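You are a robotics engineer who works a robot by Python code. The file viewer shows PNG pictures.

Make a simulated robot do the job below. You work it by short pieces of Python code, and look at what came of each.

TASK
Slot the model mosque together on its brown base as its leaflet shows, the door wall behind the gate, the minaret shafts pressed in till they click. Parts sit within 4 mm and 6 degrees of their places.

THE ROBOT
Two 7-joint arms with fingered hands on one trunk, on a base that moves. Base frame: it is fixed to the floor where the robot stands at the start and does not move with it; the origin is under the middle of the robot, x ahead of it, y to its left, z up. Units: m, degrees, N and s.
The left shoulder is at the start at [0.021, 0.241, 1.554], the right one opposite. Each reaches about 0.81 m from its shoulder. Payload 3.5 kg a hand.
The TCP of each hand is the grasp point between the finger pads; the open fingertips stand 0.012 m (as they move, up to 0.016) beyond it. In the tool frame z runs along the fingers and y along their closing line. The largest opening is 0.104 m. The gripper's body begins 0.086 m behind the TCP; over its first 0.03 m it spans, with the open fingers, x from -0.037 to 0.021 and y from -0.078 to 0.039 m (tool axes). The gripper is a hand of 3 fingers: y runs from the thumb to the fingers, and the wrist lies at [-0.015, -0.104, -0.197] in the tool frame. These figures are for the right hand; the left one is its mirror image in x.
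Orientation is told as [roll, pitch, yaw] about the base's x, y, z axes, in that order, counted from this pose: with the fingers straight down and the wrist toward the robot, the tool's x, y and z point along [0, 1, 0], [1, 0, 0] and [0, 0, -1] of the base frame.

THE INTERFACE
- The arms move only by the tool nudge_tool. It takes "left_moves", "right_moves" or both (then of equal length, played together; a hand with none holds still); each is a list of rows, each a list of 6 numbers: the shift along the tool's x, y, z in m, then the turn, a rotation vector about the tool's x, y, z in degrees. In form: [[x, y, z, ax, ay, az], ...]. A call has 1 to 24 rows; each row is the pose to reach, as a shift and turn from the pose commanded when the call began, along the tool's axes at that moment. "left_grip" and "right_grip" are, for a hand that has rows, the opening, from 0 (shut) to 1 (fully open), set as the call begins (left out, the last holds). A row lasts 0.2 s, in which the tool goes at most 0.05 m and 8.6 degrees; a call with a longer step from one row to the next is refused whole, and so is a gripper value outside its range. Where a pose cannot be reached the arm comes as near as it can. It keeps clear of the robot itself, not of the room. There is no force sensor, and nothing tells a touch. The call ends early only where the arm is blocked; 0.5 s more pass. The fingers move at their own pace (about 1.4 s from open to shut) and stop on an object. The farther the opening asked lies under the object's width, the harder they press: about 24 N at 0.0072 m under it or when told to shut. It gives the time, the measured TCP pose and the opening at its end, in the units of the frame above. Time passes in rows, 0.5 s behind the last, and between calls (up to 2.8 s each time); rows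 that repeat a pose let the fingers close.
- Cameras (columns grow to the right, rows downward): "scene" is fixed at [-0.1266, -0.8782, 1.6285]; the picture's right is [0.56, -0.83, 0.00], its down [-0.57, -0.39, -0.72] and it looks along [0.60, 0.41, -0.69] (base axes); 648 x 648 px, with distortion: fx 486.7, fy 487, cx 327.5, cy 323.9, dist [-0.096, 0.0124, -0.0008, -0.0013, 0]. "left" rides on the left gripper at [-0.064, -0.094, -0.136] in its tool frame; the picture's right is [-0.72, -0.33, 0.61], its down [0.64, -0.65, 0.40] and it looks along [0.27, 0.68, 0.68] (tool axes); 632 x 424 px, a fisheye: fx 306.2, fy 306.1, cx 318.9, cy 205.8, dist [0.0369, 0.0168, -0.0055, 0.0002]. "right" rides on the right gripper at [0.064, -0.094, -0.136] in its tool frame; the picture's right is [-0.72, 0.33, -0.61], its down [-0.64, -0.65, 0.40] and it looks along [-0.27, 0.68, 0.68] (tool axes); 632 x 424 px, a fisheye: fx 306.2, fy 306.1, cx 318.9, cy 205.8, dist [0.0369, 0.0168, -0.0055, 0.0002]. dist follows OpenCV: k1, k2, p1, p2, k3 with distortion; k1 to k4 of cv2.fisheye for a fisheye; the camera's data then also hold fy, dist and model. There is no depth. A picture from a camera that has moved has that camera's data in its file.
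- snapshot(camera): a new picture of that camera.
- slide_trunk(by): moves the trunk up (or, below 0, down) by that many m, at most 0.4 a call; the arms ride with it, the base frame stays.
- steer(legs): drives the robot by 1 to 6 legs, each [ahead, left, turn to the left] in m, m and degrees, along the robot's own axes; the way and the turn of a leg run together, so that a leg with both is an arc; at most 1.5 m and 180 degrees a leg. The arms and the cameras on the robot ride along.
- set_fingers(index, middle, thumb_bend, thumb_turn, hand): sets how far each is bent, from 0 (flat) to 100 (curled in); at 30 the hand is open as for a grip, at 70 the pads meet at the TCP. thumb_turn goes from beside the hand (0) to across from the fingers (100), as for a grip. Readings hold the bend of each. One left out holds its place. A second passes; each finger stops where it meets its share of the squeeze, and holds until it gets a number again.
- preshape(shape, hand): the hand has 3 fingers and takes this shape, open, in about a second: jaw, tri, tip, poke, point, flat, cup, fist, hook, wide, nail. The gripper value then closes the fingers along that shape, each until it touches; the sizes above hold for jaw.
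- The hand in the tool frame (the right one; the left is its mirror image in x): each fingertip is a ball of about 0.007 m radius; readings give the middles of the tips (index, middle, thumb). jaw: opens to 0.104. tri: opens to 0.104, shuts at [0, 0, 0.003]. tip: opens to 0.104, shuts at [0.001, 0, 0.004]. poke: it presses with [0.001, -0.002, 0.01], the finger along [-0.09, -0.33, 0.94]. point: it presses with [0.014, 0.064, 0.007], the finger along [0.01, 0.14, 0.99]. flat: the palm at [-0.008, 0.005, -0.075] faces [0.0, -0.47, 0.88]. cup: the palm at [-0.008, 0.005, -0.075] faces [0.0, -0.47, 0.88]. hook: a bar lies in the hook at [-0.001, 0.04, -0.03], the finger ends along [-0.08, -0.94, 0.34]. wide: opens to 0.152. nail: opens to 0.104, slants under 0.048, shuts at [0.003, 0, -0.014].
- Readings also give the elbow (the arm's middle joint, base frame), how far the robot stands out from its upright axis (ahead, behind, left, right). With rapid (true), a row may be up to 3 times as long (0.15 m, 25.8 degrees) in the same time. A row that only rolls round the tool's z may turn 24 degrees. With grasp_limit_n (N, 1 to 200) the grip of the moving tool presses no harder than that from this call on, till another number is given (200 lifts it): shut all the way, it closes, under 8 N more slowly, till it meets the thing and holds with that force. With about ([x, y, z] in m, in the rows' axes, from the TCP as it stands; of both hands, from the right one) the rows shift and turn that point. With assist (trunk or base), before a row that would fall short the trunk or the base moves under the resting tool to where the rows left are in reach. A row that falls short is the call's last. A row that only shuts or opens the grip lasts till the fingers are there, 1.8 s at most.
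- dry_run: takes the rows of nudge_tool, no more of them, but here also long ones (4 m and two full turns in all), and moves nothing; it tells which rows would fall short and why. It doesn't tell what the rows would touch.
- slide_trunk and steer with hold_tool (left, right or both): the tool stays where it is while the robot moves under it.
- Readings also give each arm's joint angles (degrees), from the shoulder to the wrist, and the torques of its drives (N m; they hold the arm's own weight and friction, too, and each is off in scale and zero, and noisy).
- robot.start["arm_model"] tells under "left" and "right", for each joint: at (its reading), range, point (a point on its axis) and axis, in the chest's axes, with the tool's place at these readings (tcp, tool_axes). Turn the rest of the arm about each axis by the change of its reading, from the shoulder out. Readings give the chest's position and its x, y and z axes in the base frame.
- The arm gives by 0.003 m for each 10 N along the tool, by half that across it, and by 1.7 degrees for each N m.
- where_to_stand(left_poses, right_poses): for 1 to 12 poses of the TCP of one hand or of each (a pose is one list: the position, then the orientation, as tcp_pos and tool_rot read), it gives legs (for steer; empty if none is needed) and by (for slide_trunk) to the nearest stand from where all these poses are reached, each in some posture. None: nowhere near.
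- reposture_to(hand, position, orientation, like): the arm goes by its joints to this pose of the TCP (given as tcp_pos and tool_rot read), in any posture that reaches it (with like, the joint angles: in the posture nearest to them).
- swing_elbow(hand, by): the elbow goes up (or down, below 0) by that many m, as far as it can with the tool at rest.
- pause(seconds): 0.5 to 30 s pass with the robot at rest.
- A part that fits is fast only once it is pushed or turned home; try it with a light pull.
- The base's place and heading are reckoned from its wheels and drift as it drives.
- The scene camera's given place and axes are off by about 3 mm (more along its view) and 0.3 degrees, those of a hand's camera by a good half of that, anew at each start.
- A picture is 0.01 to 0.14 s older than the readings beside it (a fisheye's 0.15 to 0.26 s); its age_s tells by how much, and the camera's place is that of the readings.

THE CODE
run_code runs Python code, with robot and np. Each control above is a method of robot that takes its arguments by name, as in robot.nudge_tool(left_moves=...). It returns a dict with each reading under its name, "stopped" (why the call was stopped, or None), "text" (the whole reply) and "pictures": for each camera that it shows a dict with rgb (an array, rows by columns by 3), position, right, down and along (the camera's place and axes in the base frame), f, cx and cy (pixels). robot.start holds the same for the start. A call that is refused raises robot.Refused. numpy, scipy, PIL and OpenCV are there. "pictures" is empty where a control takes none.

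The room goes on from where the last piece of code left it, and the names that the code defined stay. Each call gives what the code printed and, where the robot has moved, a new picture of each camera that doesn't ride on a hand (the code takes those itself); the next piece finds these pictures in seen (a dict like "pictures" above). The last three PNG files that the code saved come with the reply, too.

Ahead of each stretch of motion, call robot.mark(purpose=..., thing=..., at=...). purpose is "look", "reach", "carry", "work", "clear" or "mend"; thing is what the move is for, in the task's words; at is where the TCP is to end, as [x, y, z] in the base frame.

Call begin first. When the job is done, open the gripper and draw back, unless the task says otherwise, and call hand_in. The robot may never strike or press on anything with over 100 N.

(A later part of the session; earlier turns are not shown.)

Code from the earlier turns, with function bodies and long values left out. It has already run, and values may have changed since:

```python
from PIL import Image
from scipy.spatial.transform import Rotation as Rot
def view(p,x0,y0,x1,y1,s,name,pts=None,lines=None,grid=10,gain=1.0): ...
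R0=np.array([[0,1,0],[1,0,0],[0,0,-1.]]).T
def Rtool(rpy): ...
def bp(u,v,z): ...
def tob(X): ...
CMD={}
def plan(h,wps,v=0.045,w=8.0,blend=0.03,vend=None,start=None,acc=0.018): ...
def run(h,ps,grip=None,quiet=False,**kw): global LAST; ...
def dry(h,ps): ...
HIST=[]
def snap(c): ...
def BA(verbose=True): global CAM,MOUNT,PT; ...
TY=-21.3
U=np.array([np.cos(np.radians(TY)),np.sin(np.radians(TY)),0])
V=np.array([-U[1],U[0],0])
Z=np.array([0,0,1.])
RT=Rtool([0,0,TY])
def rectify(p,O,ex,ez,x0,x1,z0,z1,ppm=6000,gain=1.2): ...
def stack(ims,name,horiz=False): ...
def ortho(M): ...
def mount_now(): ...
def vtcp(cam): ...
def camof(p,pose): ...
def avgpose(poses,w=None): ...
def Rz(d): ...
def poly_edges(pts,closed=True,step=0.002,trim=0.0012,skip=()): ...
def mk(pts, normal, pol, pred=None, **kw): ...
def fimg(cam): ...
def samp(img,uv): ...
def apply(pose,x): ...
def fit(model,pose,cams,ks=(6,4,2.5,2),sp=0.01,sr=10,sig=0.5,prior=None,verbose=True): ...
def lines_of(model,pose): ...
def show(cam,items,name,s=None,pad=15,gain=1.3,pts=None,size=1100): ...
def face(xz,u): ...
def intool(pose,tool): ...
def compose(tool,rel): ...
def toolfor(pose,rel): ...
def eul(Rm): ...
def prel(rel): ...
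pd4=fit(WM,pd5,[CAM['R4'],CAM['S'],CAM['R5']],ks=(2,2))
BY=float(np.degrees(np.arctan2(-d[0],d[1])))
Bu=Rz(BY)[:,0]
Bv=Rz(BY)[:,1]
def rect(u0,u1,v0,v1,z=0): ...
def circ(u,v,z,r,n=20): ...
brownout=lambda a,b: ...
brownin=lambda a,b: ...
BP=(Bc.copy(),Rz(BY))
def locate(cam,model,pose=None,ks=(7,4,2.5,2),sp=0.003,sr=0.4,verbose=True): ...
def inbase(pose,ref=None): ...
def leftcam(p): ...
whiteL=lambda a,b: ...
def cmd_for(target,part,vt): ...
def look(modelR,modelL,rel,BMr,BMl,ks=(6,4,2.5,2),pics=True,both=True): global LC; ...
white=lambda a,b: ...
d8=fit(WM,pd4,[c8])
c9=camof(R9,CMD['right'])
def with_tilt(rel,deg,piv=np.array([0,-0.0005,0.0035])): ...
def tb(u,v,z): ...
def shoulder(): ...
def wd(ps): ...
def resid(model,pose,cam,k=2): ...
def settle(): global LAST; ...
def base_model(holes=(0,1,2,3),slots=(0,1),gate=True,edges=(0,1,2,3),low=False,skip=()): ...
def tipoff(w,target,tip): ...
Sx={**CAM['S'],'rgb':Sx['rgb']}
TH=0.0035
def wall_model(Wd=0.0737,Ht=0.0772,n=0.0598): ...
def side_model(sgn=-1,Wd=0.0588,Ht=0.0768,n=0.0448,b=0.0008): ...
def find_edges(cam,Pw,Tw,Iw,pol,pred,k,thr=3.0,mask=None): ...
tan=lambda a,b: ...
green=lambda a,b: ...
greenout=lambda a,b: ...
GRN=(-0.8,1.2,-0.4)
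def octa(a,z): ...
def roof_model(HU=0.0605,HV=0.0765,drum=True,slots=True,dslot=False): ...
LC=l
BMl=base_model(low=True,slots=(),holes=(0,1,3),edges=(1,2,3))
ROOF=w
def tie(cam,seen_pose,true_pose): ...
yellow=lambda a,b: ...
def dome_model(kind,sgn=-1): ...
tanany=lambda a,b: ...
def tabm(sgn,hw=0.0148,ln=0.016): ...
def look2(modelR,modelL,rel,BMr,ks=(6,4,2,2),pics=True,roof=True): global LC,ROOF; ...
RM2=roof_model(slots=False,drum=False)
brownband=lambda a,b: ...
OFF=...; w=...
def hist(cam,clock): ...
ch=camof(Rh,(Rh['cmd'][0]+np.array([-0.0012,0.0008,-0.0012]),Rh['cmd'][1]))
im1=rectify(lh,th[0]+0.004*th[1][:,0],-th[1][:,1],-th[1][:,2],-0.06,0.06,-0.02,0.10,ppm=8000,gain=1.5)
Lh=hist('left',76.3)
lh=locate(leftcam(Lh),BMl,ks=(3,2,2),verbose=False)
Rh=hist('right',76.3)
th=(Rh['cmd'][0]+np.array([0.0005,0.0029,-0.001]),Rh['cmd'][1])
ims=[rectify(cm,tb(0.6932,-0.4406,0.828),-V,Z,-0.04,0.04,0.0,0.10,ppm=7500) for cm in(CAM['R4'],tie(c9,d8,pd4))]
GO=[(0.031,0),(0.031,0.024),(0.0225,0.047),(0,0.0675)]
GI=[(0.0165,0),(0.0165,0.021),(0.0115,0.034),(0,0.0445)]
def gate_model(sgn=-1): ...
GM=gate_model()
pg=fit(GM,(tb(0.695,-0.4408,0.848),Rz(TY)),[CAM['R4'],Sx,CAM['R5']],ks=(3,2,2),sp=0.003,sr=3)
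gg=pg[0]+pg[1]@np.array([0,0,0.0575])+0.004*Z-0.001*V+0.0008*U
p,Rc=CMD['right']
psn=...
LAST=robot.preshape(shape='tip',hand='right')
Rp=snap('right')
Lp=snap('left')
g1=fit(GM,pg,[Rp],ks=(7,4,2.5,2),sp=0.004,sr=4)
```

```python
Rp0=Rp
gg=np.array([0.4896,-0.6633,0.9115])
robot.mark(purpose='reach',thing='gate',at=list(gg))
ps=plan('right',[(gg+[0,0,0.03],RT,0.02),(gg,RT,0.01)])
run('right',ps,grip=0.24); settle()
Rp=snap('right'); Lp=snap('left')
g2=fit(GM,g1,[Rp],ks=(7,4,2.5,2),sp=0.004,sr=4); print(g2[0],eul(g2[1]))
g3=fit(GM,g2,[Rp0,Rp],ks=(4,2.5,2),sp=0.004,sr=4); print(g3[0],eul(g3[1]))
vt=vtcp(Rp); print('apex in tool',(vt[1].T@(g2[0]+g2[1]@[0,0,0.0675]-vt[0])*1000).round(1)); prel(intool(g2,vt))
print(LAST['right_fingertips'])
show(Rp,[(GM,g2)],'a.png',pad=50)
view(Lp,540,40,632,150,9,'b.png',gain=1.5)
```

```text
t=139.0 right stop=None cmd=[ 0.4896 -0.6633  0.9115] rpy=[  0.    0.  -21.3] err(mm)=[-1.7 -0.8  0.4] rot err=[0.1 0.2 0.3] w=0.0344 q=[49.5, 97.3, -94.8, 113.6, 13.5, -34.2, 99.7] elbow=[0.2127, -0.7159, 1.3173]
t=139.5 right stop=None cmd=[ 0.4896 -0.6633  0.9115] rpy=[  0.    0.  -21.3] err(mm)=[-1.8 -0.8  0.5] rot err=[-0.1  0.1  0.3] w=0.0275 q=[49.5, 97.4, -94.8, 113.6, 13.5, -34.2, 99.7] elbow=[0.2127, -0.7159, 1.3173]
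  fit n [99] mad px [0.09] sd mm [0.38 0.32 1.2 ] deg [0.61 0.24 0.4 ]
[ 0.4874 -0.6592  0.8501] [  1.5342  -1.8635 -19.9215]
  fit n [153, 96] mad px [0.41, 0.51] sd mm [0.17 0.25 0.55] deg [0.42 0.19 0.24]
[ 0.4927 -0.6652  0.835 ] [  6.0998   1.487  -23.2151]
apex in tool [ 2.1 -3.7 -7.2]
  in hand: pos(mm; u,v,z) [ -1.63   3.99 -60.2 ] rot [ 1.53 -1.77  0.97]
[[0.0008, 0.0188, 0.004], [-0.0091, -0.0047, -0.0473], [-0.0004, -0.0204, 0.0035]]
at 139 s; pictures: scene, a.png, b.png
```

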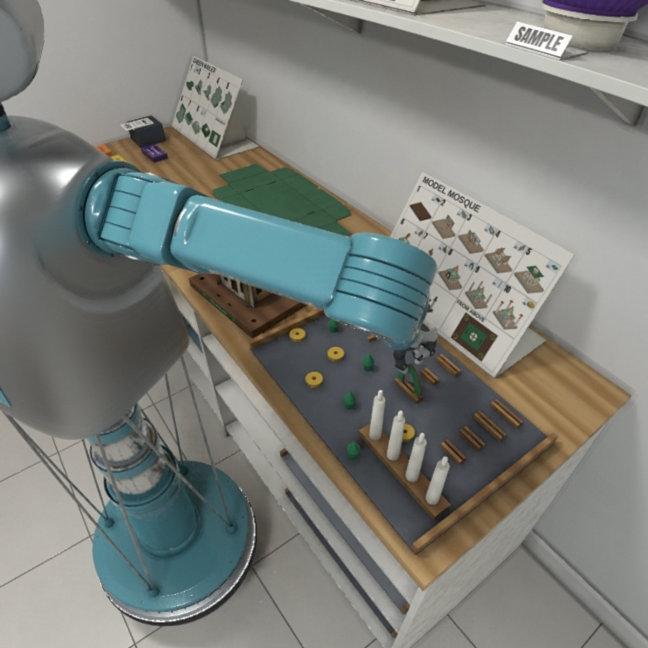

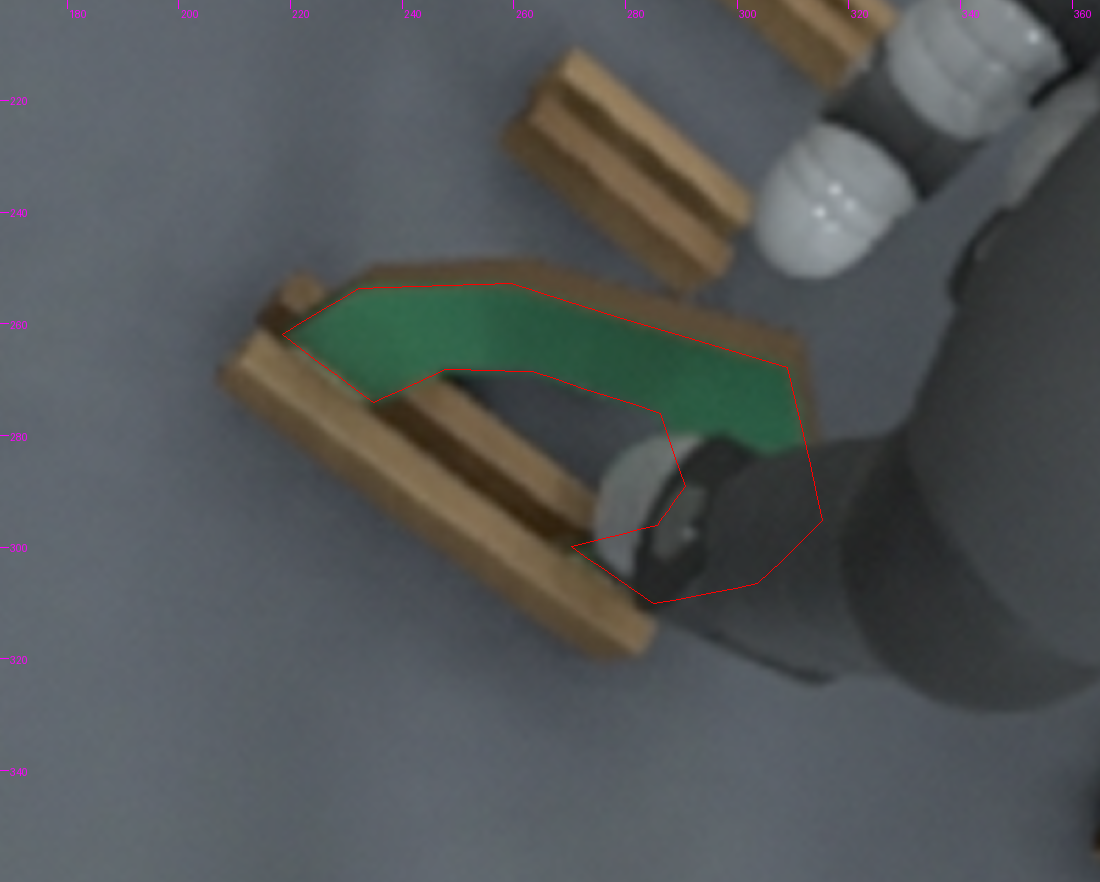

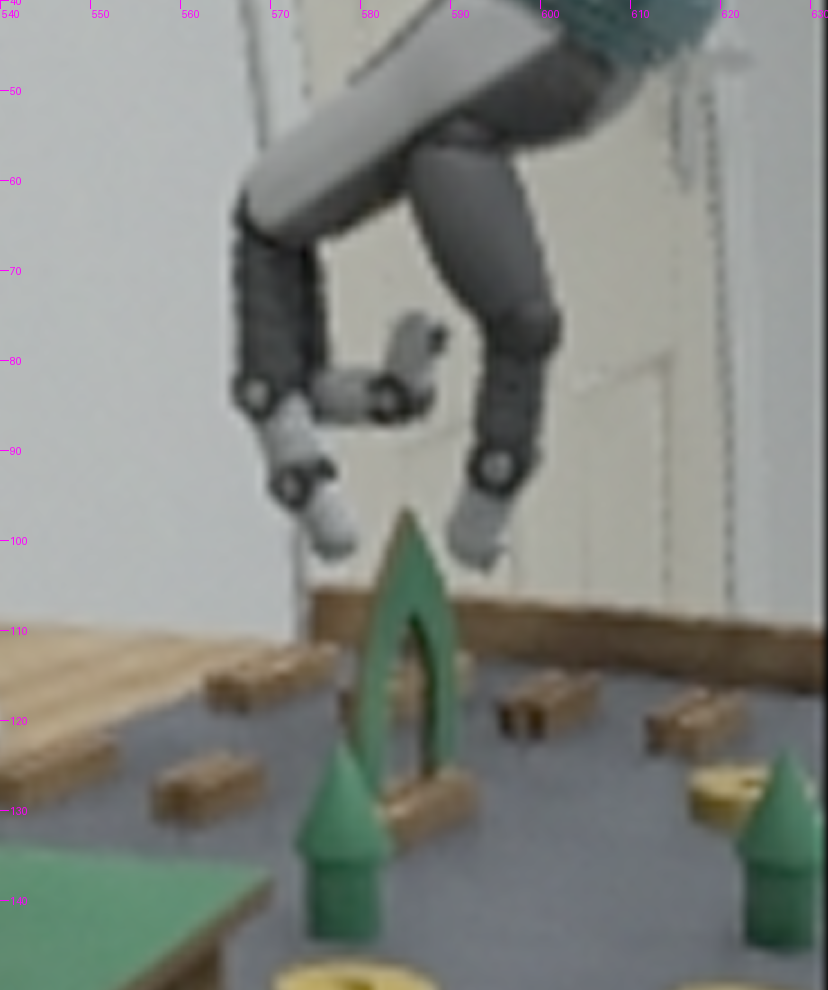

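```python
gg2=gg+np.array([0,0,-0.0018])-0.001*U
run('right',[(gg2,RT)],quiet=True)
robot.mark(purpose='reach',thing='gate',at=list(gg2))
run('right',[CMD['right']],grip=0.0,grasp_limit_n=14)
print(LAST['right_fingertips'])
Rp=snap('right'); Lp=snap('left')
g2=fit(GM,g2,[Rp],ks=(5,3,2),sp=0.004,sr=4); print(g2[0],eul(g2[1]))
vt=vtcp(Rp); print('apex in tool',(vt[1].T@(g2[0]+g2[1]@[0,0,0.0675]-vt[0])*1000).round(1)); prel(intool(g2,vt))
show(Rp,[(GM,g2)],'a.png',pad=50)
view(Lp,540,40,632,150,9,'b.png',gain=1.5)
```

```text
t=141.7 right stop=None cmd=[ 0.4887 -0.6629  0.9097] rpy=[  0.    0.  -21.3] err(mm)=[-0.5 -0.7 -0.4] rot err=[0.  0.  0.4] w=0.0013 q=[49.4, 97.1, -95.0, 113.3, 12.8, -34.2, 100.3] elbow=[0.2115, -0.7175, 1.3134]
[[0.001, 0.0057, 0.0044], [-0.0092, -0.0043, -0.0491], [-0.0006, -0.0083, 0.0034]]
  fit n [133] mad px [0.11] sd mm [0.16 0.26 0.45] deg [0.38 0.13 0.19]
[ 0.4875 -0.6607  0.8499] [  1.8573  -1.0305 -20.3992]
apex in tool [ 1.6 -2.5 -8.6]
  in hand: pos(mm; u,v,z) [ -1.45   3.77 -58.87] rot [ 1.8  -0.92  0.55]
at 142 s; pictures: scene, a.png, b.png
```

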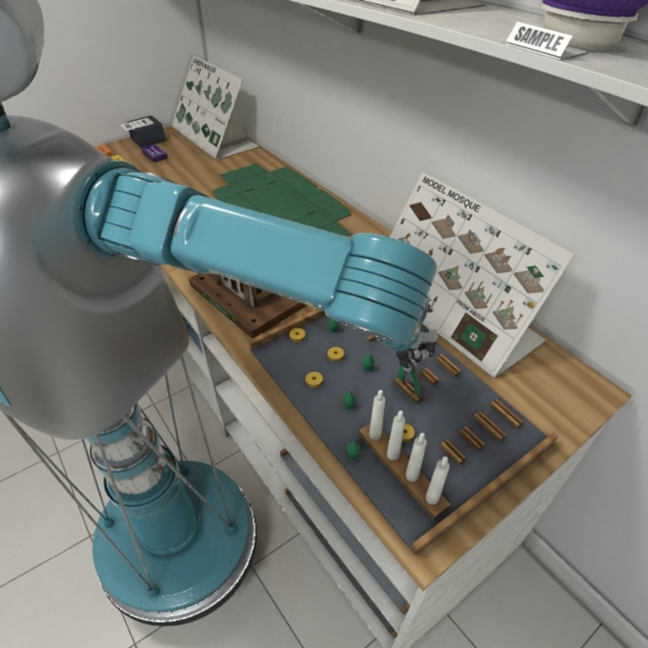

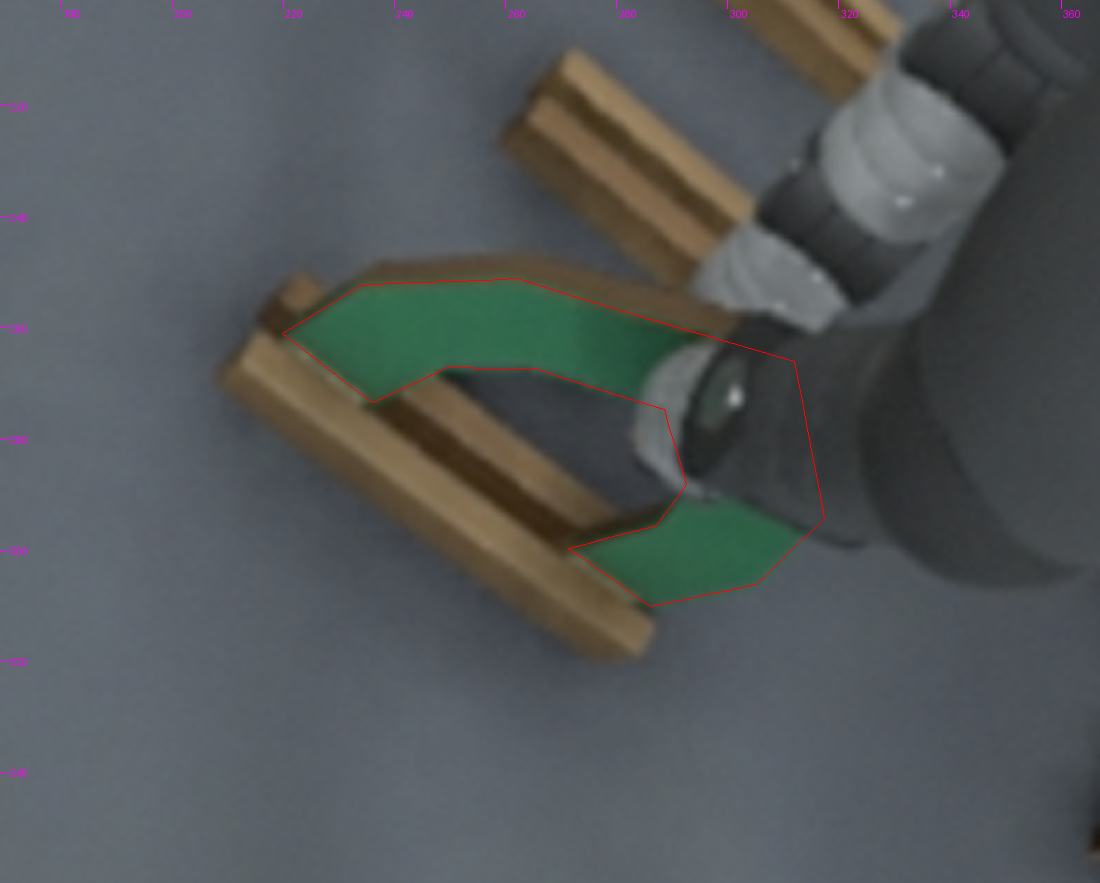

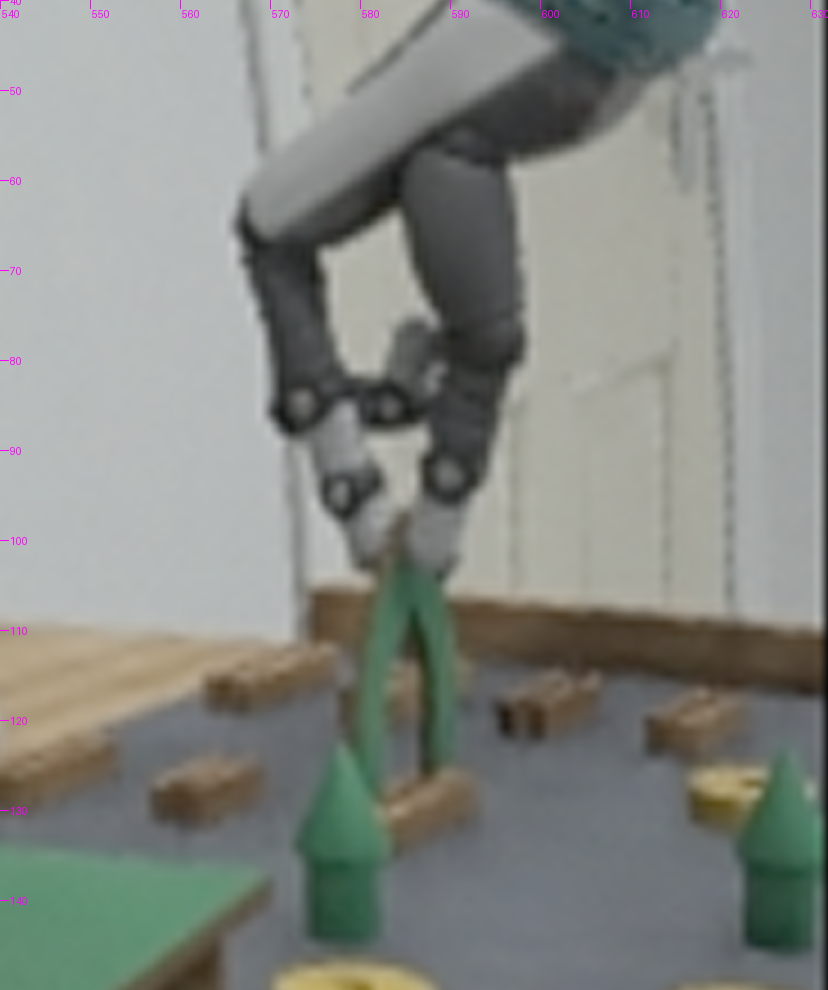

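```python
p0=CMD['right'][0]
RG=Rtool([0,-3,BY])
hov=bp(-0.0817,0,0.062+0.019+0.012)-OFF
wps=[(p0+[0,0,0.03],RT,0.014),(p0+[0,0,0.062],RT,0.03),(tb(0.685,-0.28,0.975),RT),(tb(0.56,-0.13,0.965),Rtool([0,-1.5,-16])),(bp(-0.10,-0.06,0.105),RG,0.03),(hov,RG,0.02)]
ps=plan('right',wps,blend=0.06)
print(len(ps),wd(ps)); print(np.array([tob(p) for p,_ in ps]).round(3)[-12:])
dry('right',ps)
```

```text
17 [0.36 0.35 0.33 0.32 0.31 0.3  0.29 0.27 0.26 0.26 0.27 0.28 0.29 0.31 0.34 0.36 0.37]
[[[ 0.041 -0.347  0.129]]

 [[ 0.03  -0.303  0.128]]

 [[ 0.01  -0.264  0.126]]

 [[-0.013 -0.226  0.124]]

 [[-0.036 -0.187  0.122]]

 [[-0.058 -0.148  0.118]]

 [[-0.075 -0.114  0.113]]

 [[-0.087 -0.087  0.109]]

 [[-0.095 -0.059  0.105]]

 [[-0.091 -0.032  0.1  ]]

 [[-0.085 -0.014  0.096]]

 [[-0.081 -0.     0.094]]]
every row is in reach
right fingertips at the last pose, as now bent (base frame): [[0.486, -0.165, 0.934], [0.472, -0.172, 0.986], [0.472, -0.163, 0.934]]
at 142 s; pictures: scene
```

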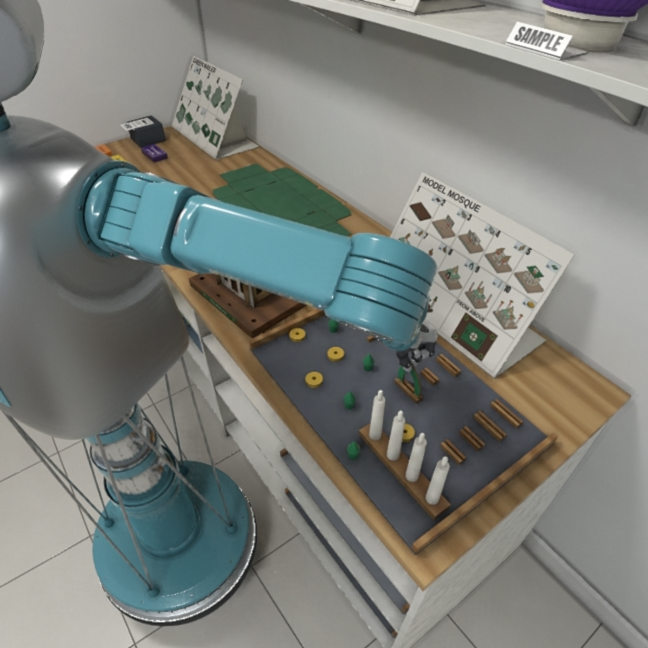

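```python
wps=[(p0+[0,0,0.03],RT,0.014),(p0+[0,0,0.062],RT,0.03),(tb(0.69,-0.29,0.972),RT),(tb(0.555,-0.145,0.962),Rtool([0,-1.5,-16])),(bp(-0.104,-0.07,0.103),RG,0.03),(hov,RG,0.02)]
ps=plan('right',wps,blend=0.06)
print(len(ps),wd(ps).min(),np.array([tob(p) for p,_ in ps]).round(3)[-8:,0].tolist())
robot.mark(purpose='carry',thing='gate',at=list(hov))
run('right',ps); settle()
rel=intool(g2,vt)
Rp=snap('right'); Lp=snap('left')
Image.fromarray(Rp['rgb']).save('a.png'); view(Lp,440,20,632,330,3.5,'b.png',gain=1.5)
```

```text
18 0.25 [[-0.059, -0.171, 0.116], [-0.077, -0.135, 0.112], [-0.088, -0.108, 0.108], [-0.097, -0.081, 0.104], [-0.097, -0.052, 0.101], [-0.091, -0.031, 0.098], [-0.085, -0.013, 0.095], [-0.081, -0.0, 0.094]]
t=145.7 right stop=None cmd=[ 0.4821 -0.1639  0.9387] rpy=[  0.   -3.  -12.5] err(mm)=[-1.8 -1.7 -0.5] rot err=[-0.2  0.4  0.1] w=0.0004 q=[56.5, 14.4, -91.9, 113.3, 15.9, -111.2, 110.1] elbow=[0.4198, -0.4283, 1.1287]
t=146.2 right stop=None cmd=[ 0.4821 -0.1639  0.9387] rpy=[  0.   -3.  -12.5] err(mm)=[-2.  -2.1 -0.5] rot err=[-0.2  0.2  0.1] w=0.0004 q=[56.5, 14.5, -92.0, 113.4, 15.7, -111.1, 110.2] elbow=[0.4217, -0.4293, 1.1278]
at 146 s; pictures: scene, a.png, b.png
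```

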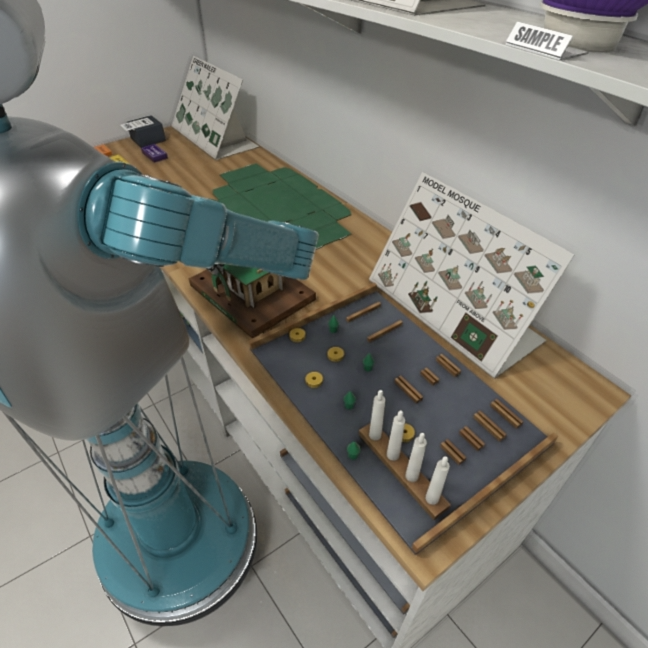

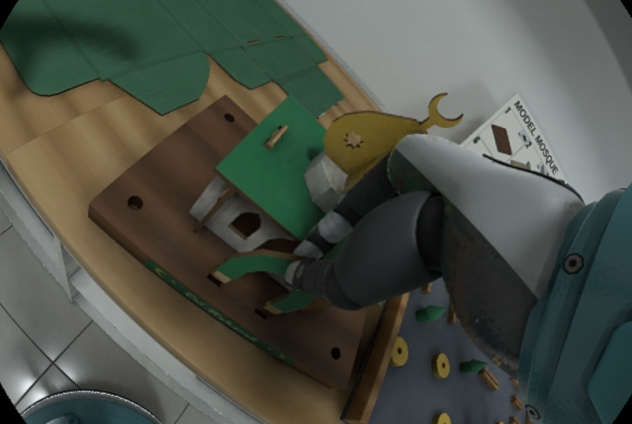

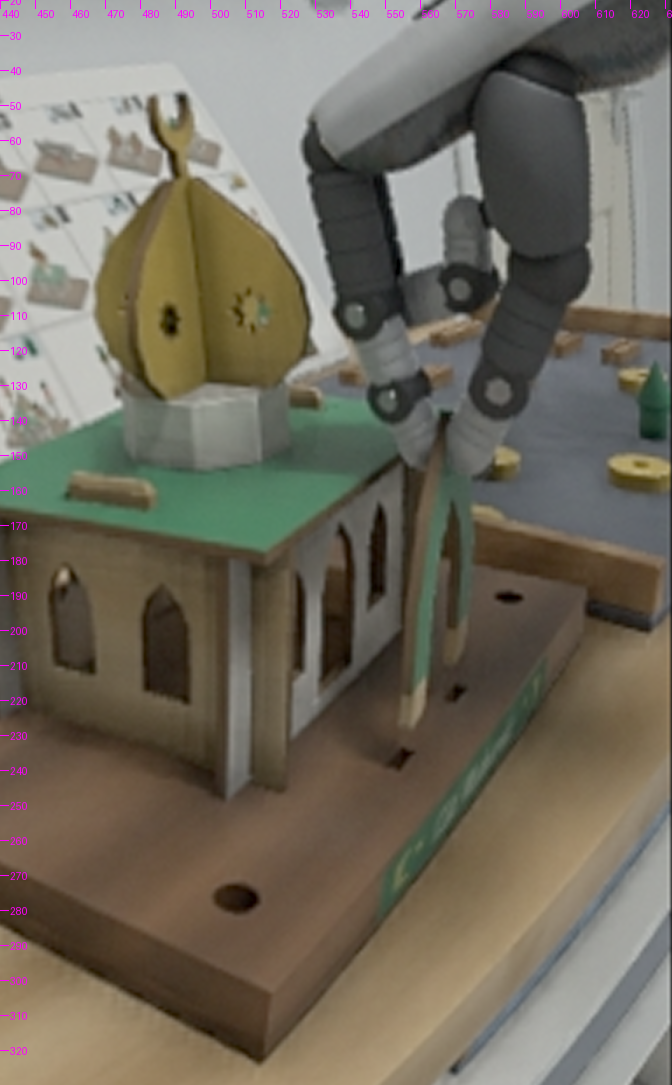

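```python
BMr=base_model(holes=(0,1,3),slots=(),gate=False,edges=(2,1))
BMl_full=BMl
c=camof(Rp,(CMD['right'][0]+OFF,CMD['right'][1]))
Q=intool(ROOF,BP)
RMb=[dict(e,P=Q[0]+e['P']@Q[1].T,T=e['T']@Q[1].T,I=e['I']@Q[1].T,line=Q[0]+e['line']@Q[1].T) for e in RM2]
c=locate(c,BMr+RMb); l=locate(leftcam(Lp),BMl,ks=(3,2,2))
vt=vtcp(c); print('tool err',((vt[0]-CMD['right'][0])*1000).round(2),np.degrees(Rot.from_matrix(vt[1]@CMD['right'][1].T).as_rotvec()).round(2))
w=fit(GM,compose(vt,rel),[c],ks=(8,5,3,2)); print(inbase(w))
w=fit([GM,GM],w,[c,l],ks=(5,3,2,2)); print(inbase(w)); prel(intool(w,vt))
GS=base_model(holes=(),slots=(),gate=True,edges=())
show(c,[(BMr+RMb+GS,BP),(GM,w)],'a.png',gain=1.6); show(c,[(GS,BP),(GM,w)],'b.png',gain=1.6); show(l,[(GS,BP),(GM,w)],'c.png',gain=1.6)
```

```text
fit n [191] mad px [0.12] sd mm [0.14 0.05 0.13] deg [0.05 0.04 0.04]
   model seen off by [1.23 1.09 1.04] [ 0.5  -0.25  0.01]
  fit n [162] mad px [0.11] sd mm [0.18 0.4  0.23] deg [0.08 0.07 0.07]
   model seen off by [ 0.01  0.05 -0.04] [0.   0.   0.01]
tool err [-1.66  0.22 -1.46] [-0.5   0.25 -0.01]
  fit n [132] mad px [0.09] sd mm [0.22 0.26 0.46] deg [0.37 0.17 0.2 ]
(array([-86.3 ,   3.39,  34.38]), array([1.55, 1.32, 5.09]))
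  fit n [134, 79] mad px [0.24, 0.23] sd mm [0.1  0.14 0.2 ] deg [0.37 0.16 0.14]
(array([-83.28,   1.56,  30.03]), array([1.61, 0.85, 3.2 ]))
  in hand: pos(mm; u,v,z) [ -3.94   2.59 -61.99] rot [2.32 3.68 3.22]
at 146 s; pictures: a.png, b.png, c.png
```

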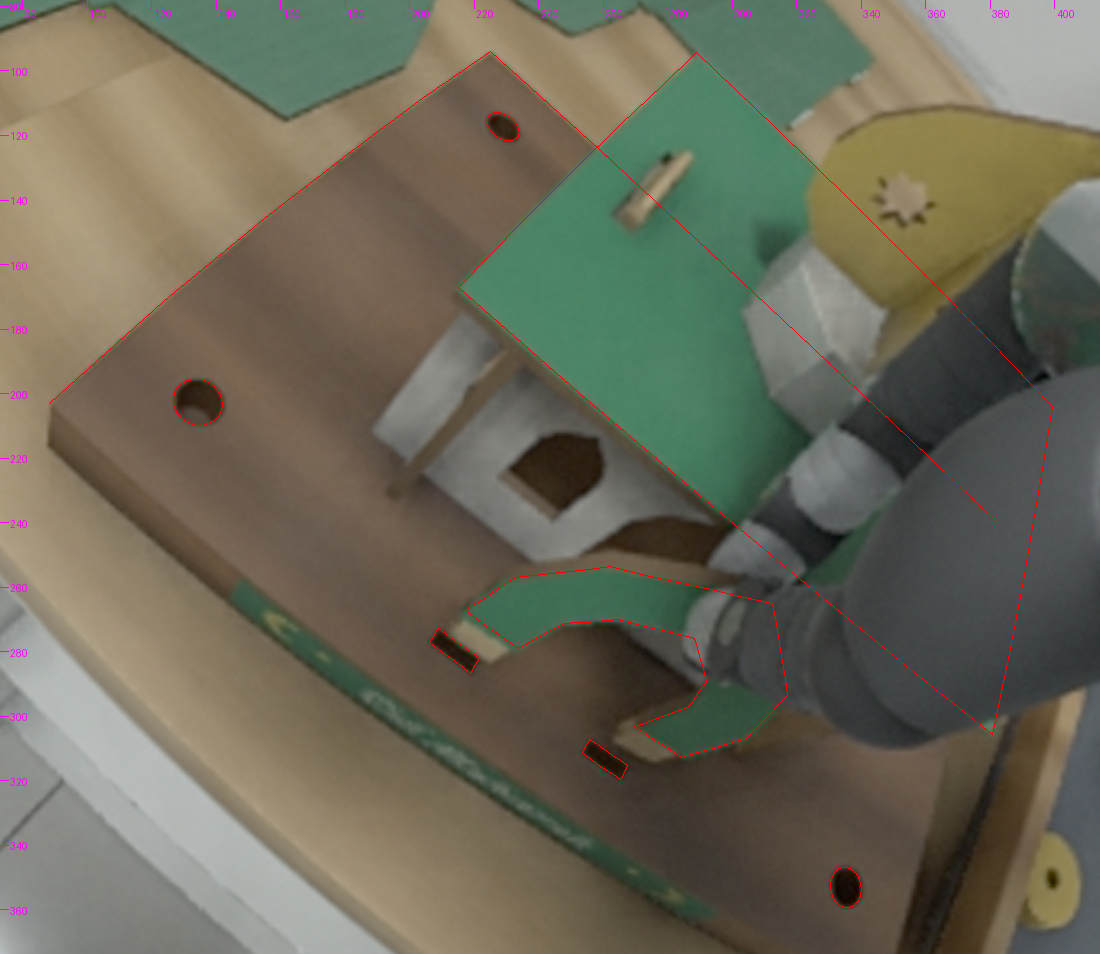

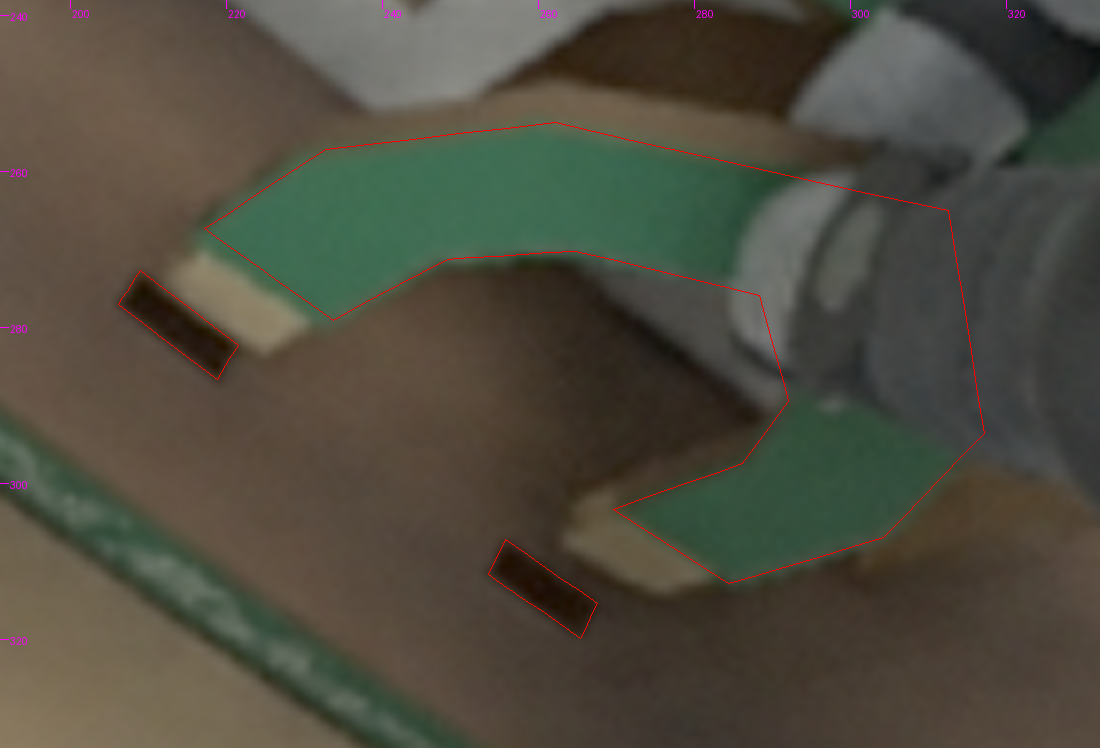

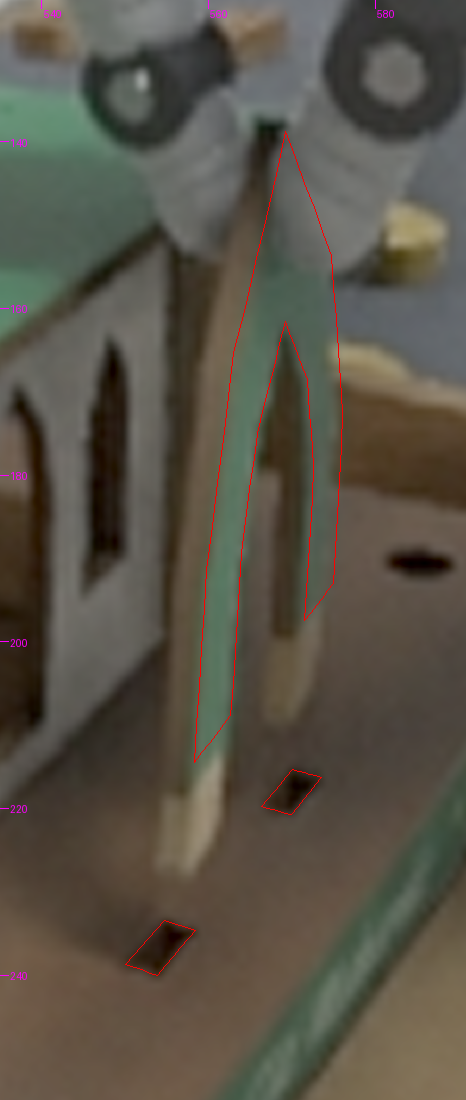

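```python
GO0,GI0=list(GO),list(GI)
def gm(s,e):
    go_=[(x*s,z*s+(e if z>0 else 0)) for x,z in GO0]; gi=[(x*s,z*s+(e if z>0 else 0)) for x,z in GI0]
    o=go_+[(-x,z) for x,z in go_[-2::-1]]+[(-x,z) for x,z in gi]+gi[-2::-1]
    return [mk(face(o,-TH/2),(-1,0,0),GRN,green,step=0.0015)]
for s in (1.0,1.015,1.03):
    for e in (0,0.001,0.002,0.003):
        M=gm(s,e); ww=fit([M,M],(w[0]-[0,0,e+(s-1)*0.04],w[1]),[c,l],ks=(3,2,2)); print(s,e,inbase(ww))
```

```text
fit n [134, 79] mad px [0.24, 0.23] sd mm [0.1  0.14 0.2 ] deg [0.37 0.16 0.14]
1.0 0 (array([-83.28,   1.55,  30.03]), array([1.61, 0.85, 3.2 ]))
  fit n [138, 80] mad px [0.24, 0.19] sd mm [0.1  0.15 0.2 ] deg [0.36 0.16 0.14]
1.0 0.001 (array([-83.11,   1.41,  29.2 ]), array([1.12, 0.51, 3.26]))
  fit n [137, 80] mad px [0.28, 0.19] sd mm [0.1  0.17 0.2 ] deg [0.4  0.16 0.14]
1.0 0.002 (array([-82.98,   1.19,  28.26]), array([0.56, 0.33, 3.42]))
  fit n [140, 78] mad px [0.23, 0.18] sd mm [0.11 0.18 0.2 ] deg [0.44 0.17 0.14]
1.0 0.003 (array([-83.16,   1.55,  27.26]), array([1.38, 0.54, 3.27]))
  fit n [133, 77] mad px [0.2, 0.2] sd mm [0.1  0.14 0.19] deg [0.36 0.15 0.13]
1.015 0 (array([-83.1 ,   1.35,  28.91]), array([1.25, 0.92, 3.91]))
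  fit n [137, 77] mad px [0.23, 0.16] sd mm [0.09 0.14 0.19] deg [0.36 0.15 0.13]
1.015 0.001 (array([-82.92,   1.19,  28.03]), array([0.76, 0.59, 3.96]))
  fit n [137, 76] mad px [0.22, 0.14] sd mm [0.09 0.15 0.19] deg [0.36 0.14 0.13]
1.015 0.002 (array([-82.72,   1.08,  27.3 ]), array([0.5 , 0.26, 4.01]))
  fit n [140, 77] mad px [0.25, 0.15] sd mm [0.09 0.15 0.19] deg [0.36 0.14 0.13]
1.015 0.003 (array([-82.5 ,   1.  ,  26.56]), array([ 0.27, -0.13,  3.99]))
  fit n [137, 79] mad px [0.13, 0.2] sd mm [0.09 0.13 0.18] deg [0.34 0.14 0.12]
1.03 0 (array([-82.85,   1.11,  27.86]), array([1.02, 0.93, 4.56]))
  fit n [140, 79] mad px [0.12, 0.15] sd mm [0.09 0.13 0.18] deg [0.33 0.13 0.12]
1.03 0.001 (array([-82.59,   0.98,  27.09]), array([0.7 , 0.48, 4.55]))
  fit n [143, 78] mad px [0.2, 0.15] sd mm [0.09 0.14 0.18] deg [0.33 0.13 0.12]
1.03 0.002 (array([-82.35,   0.87,  26.35]), array([0.41, 0.08, 4.55]))
  fit n [143, 78] mad px [0.23, 0.15] sd mm [0.09 0.14 0.19] deg [0.33 0.14 0.12]
1.03 0.003 (array([-82.14,   0.75,  25.62]), array([ 0.09, -0.28,  4.58]))
at 146 s; pictures: none, as the robot has not moved
```

```python
GM=gm(1.033,0.001); w=fit([GM,GM],w,[c,l],ks=(4,3,2,2)); print(inbase(w)); rel=intool(w,vt); prel(rel)
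O=w[0]+w[1]@[-TH/2,0,0]
ims=[rectify(cam,O,-w[1][:,1],w[1][:,2],-0.045,0.045,-0.03,0.08,ppm=6000,gain=1.7) for cam in (c,l)]
stack(ims,'a.png',True)
show(c,[(GS,BP),(GM,w)],'b.png',gain=1.6)
```

```text
fit n [140, 79] mad px [0.12, 0.18] sd mm [0.09 0.13 0.18] deg [0.33 0.13 0.12]
(array([-82.51,   0.93,  26.9 ]), array([0.69, 0.45, 4.66]))
  in hand: pos(mm; u,v,z) [ -3.33   2.   -65.16] rot [1.47 3.26 4.67]
at 146 s; pictures: a.png, b.png
```

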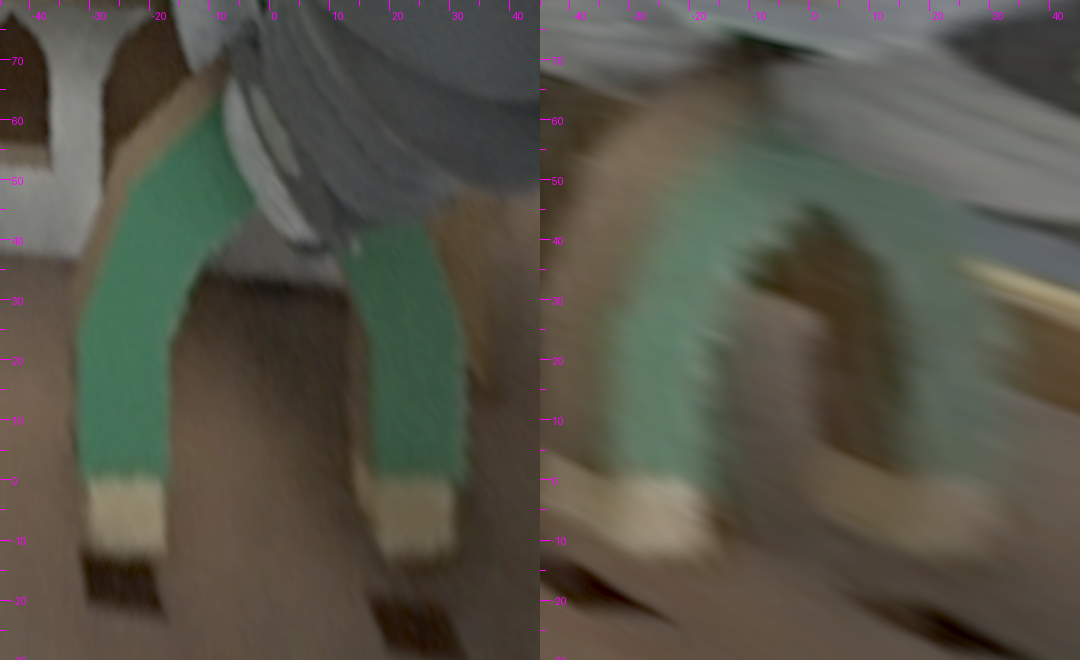

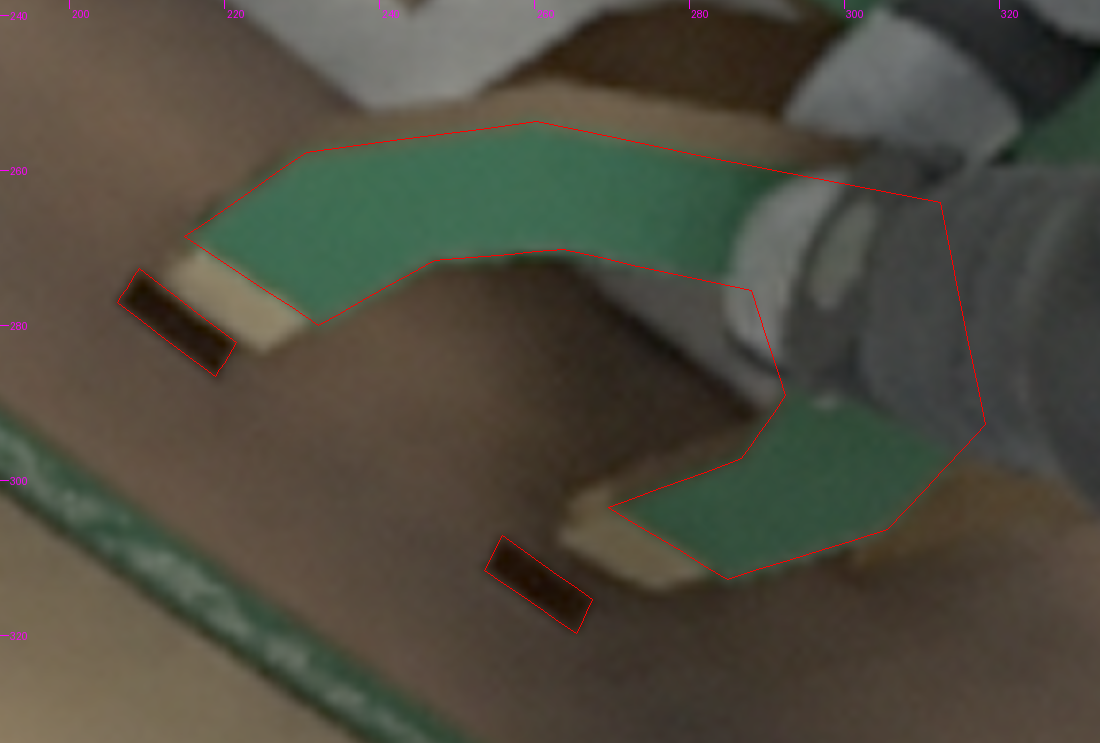

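```python
im=rectify(l,vt[0]+vt[1]@[0.006,0,0],-vt[1][:,1],-vt[1][:,2],-0.06,0.04,-0.03,0.09,ppm=8000,gain=1.5); im.save('a.png')
print(inbase(vt)[0], inbase(ROOF))
```

```text
[-82.45  -0.44  92.16] (array([ 0.45, -0.14, 79.46]), array([ 0.11, -0.2 ,  0.23]))
at 146 s; pictures: a.png
```

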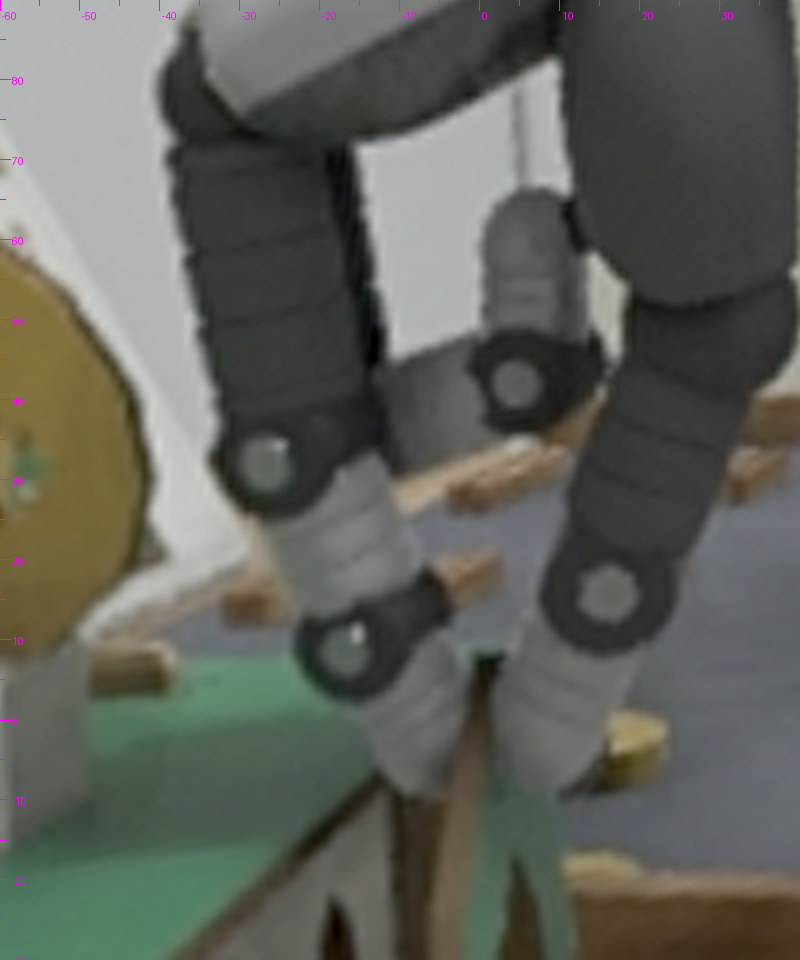

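```python
def gate_tgt(zfoot,lean,piv=-0.0125,du=0):
    Rg=Rz(BY)@Rot.from_euler('y',-lean,degrees=True).as_matrix()
    return bp(-0.0817+du,0,zfoot+piv)-Rg@np.array([0,0,piv]), Rg
p1,R1=cmd_for(gate_tgt(0.0145,2.0),w,vt)
print(p1-CMD['right'][0], eul(R1@R0.T))
ps=plan('right',[(p1,R1,0.006)],w=3)
pe,Re=cmd_for(gate_tgt(0,1.0),w,vt); Re=Rot.from_rotvec(-np.radians(8)*Bv).as_matrix()@Re
dry('right',ps+[(pe,Re)])
robot.mark(purpose='carry',thing='gate',at=list(pe))
run('right',ps); settle()
BMl=base_model(holes=(0,1,3),slots=(),gate=False,edges=(2,3),low=True) if False else BMl
print([ (e['line'].mean(0)*1000).round(0).tolist() for e in BMl])
```

```text
[-0.0025  0.0004 -0.0125] [ -0.4946  -5.4983 -17.1087]
every row is in reach
right fingertips at the last pose, as now bent (base frame): [[0.486, -0.165, 0.908], [0.461, -0.168, 0.966], [0.473, -0.163, 0.906]]
t=149.3 right stop=None cmd=[ 0.4796 -0.1635  0.9262] rpy=[ -0.5  -5.5 -17.1] err(mm)=[-2.5 -0.1 -1.3] rot err=[0.1 0.2 0.2] w=0.0006 q=[54.2, 11.8, -93.3, 110.1, 12.1, -114.1, 113.9] elbow=[0.4135, -0.417, 1.1148]
t=149.8 right stop=None cmd=[ 0.4796 -0.1635  0.9262] rpy=[ -0.5  -5.5 -17.1] err(mm)=[-2.5 -0.2 -1.3] rot err=[0.1 0.2 0.2] w=0.0006 q=[54.2, 11.8, -93.3, 110.1, 12.1, -114.1, 113.9] elbow=[0.4135, -0.417, 1.1148]
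[[100.0, 0.0, 0.0], [0.0, 134.0, 0.0], [-100.0, 0.0, 0.0], [-74.0, 110.0, 0.0], [-74.0, -110.0, 0.0], [74.0, 110.0, 0.0], [-82.0, -25.0, 0.0], [-82.0, 23.0, 0.0]]
at 150 s; pictures: scene
```

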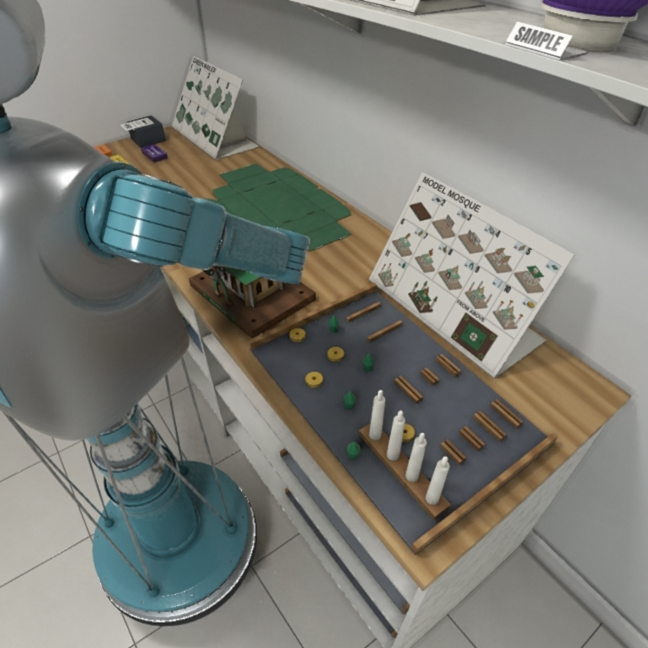

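```python
BMl=BMl[:6]
def look3(M,rel,ks=(5,3,2,2),extra=[]):
    global LC
    Rp=snap('right'); Lp=snap('left')
    c=camof(Rp,(CMD['right'][0]+OFF,CMD['right'][1]))
    c=locate(c,BMr+RMb,verbose=False); l=locate(leftcam(Lp),BMl,ks=(3,2,2),verbose=False); LC=l
    vt=vtcp(c); print('tool err',((vt[0]-CMD['right'][0])*1000).round(2),np.degrees(Rot.from_matrix(vt[1]@CMD['right'][1].T).as_rotvec()).round(2),'tool',inbase(vt)[0])
    w=fit([M,M],compose(vt,rel),[c,l],ks=ks); print('part',inbase(w)); prel(intool(w,vt))
    return c,l,vt,w
c,l,vt,w=look3(GM,rel); rel=intool(w,vt)
for s in(1,-1): print('tab tip',(tob(w[0]+w[1]@[0,s*0.024,-0.0125])*1000).round(2))
show(c,[(GS,BP),(GM,w)],'a.png',gain=1.6); view(l,500,100,620,260,7,'b.png',gain=1.6,lines=lines_of(GS,BP))
```

```text
tool err [-2.63  0.58 -1.36] [-0.19  0.09  0.14] tool [-86.    -0.45  79.8 ]
  fit n [141, 129] mad px [0.13, 0.11] sd mm [0.08 0.13 0.16] deg [0.32 0.12 0.11]
part (array([-83.05,   0.75,  14.4 ]), array([ 0.36, -1.79, -1.02]))
  in hand: pos(mm; u,v,z) [ -3.39   2.22 -65.36] rot [1.39 3.62 3.51]
tab tip [[-82.24  24.82   2.05]]
tab tip [[-83.08 -23.18   1.76]]
at 150 s; pictures: a.png, b.png
```

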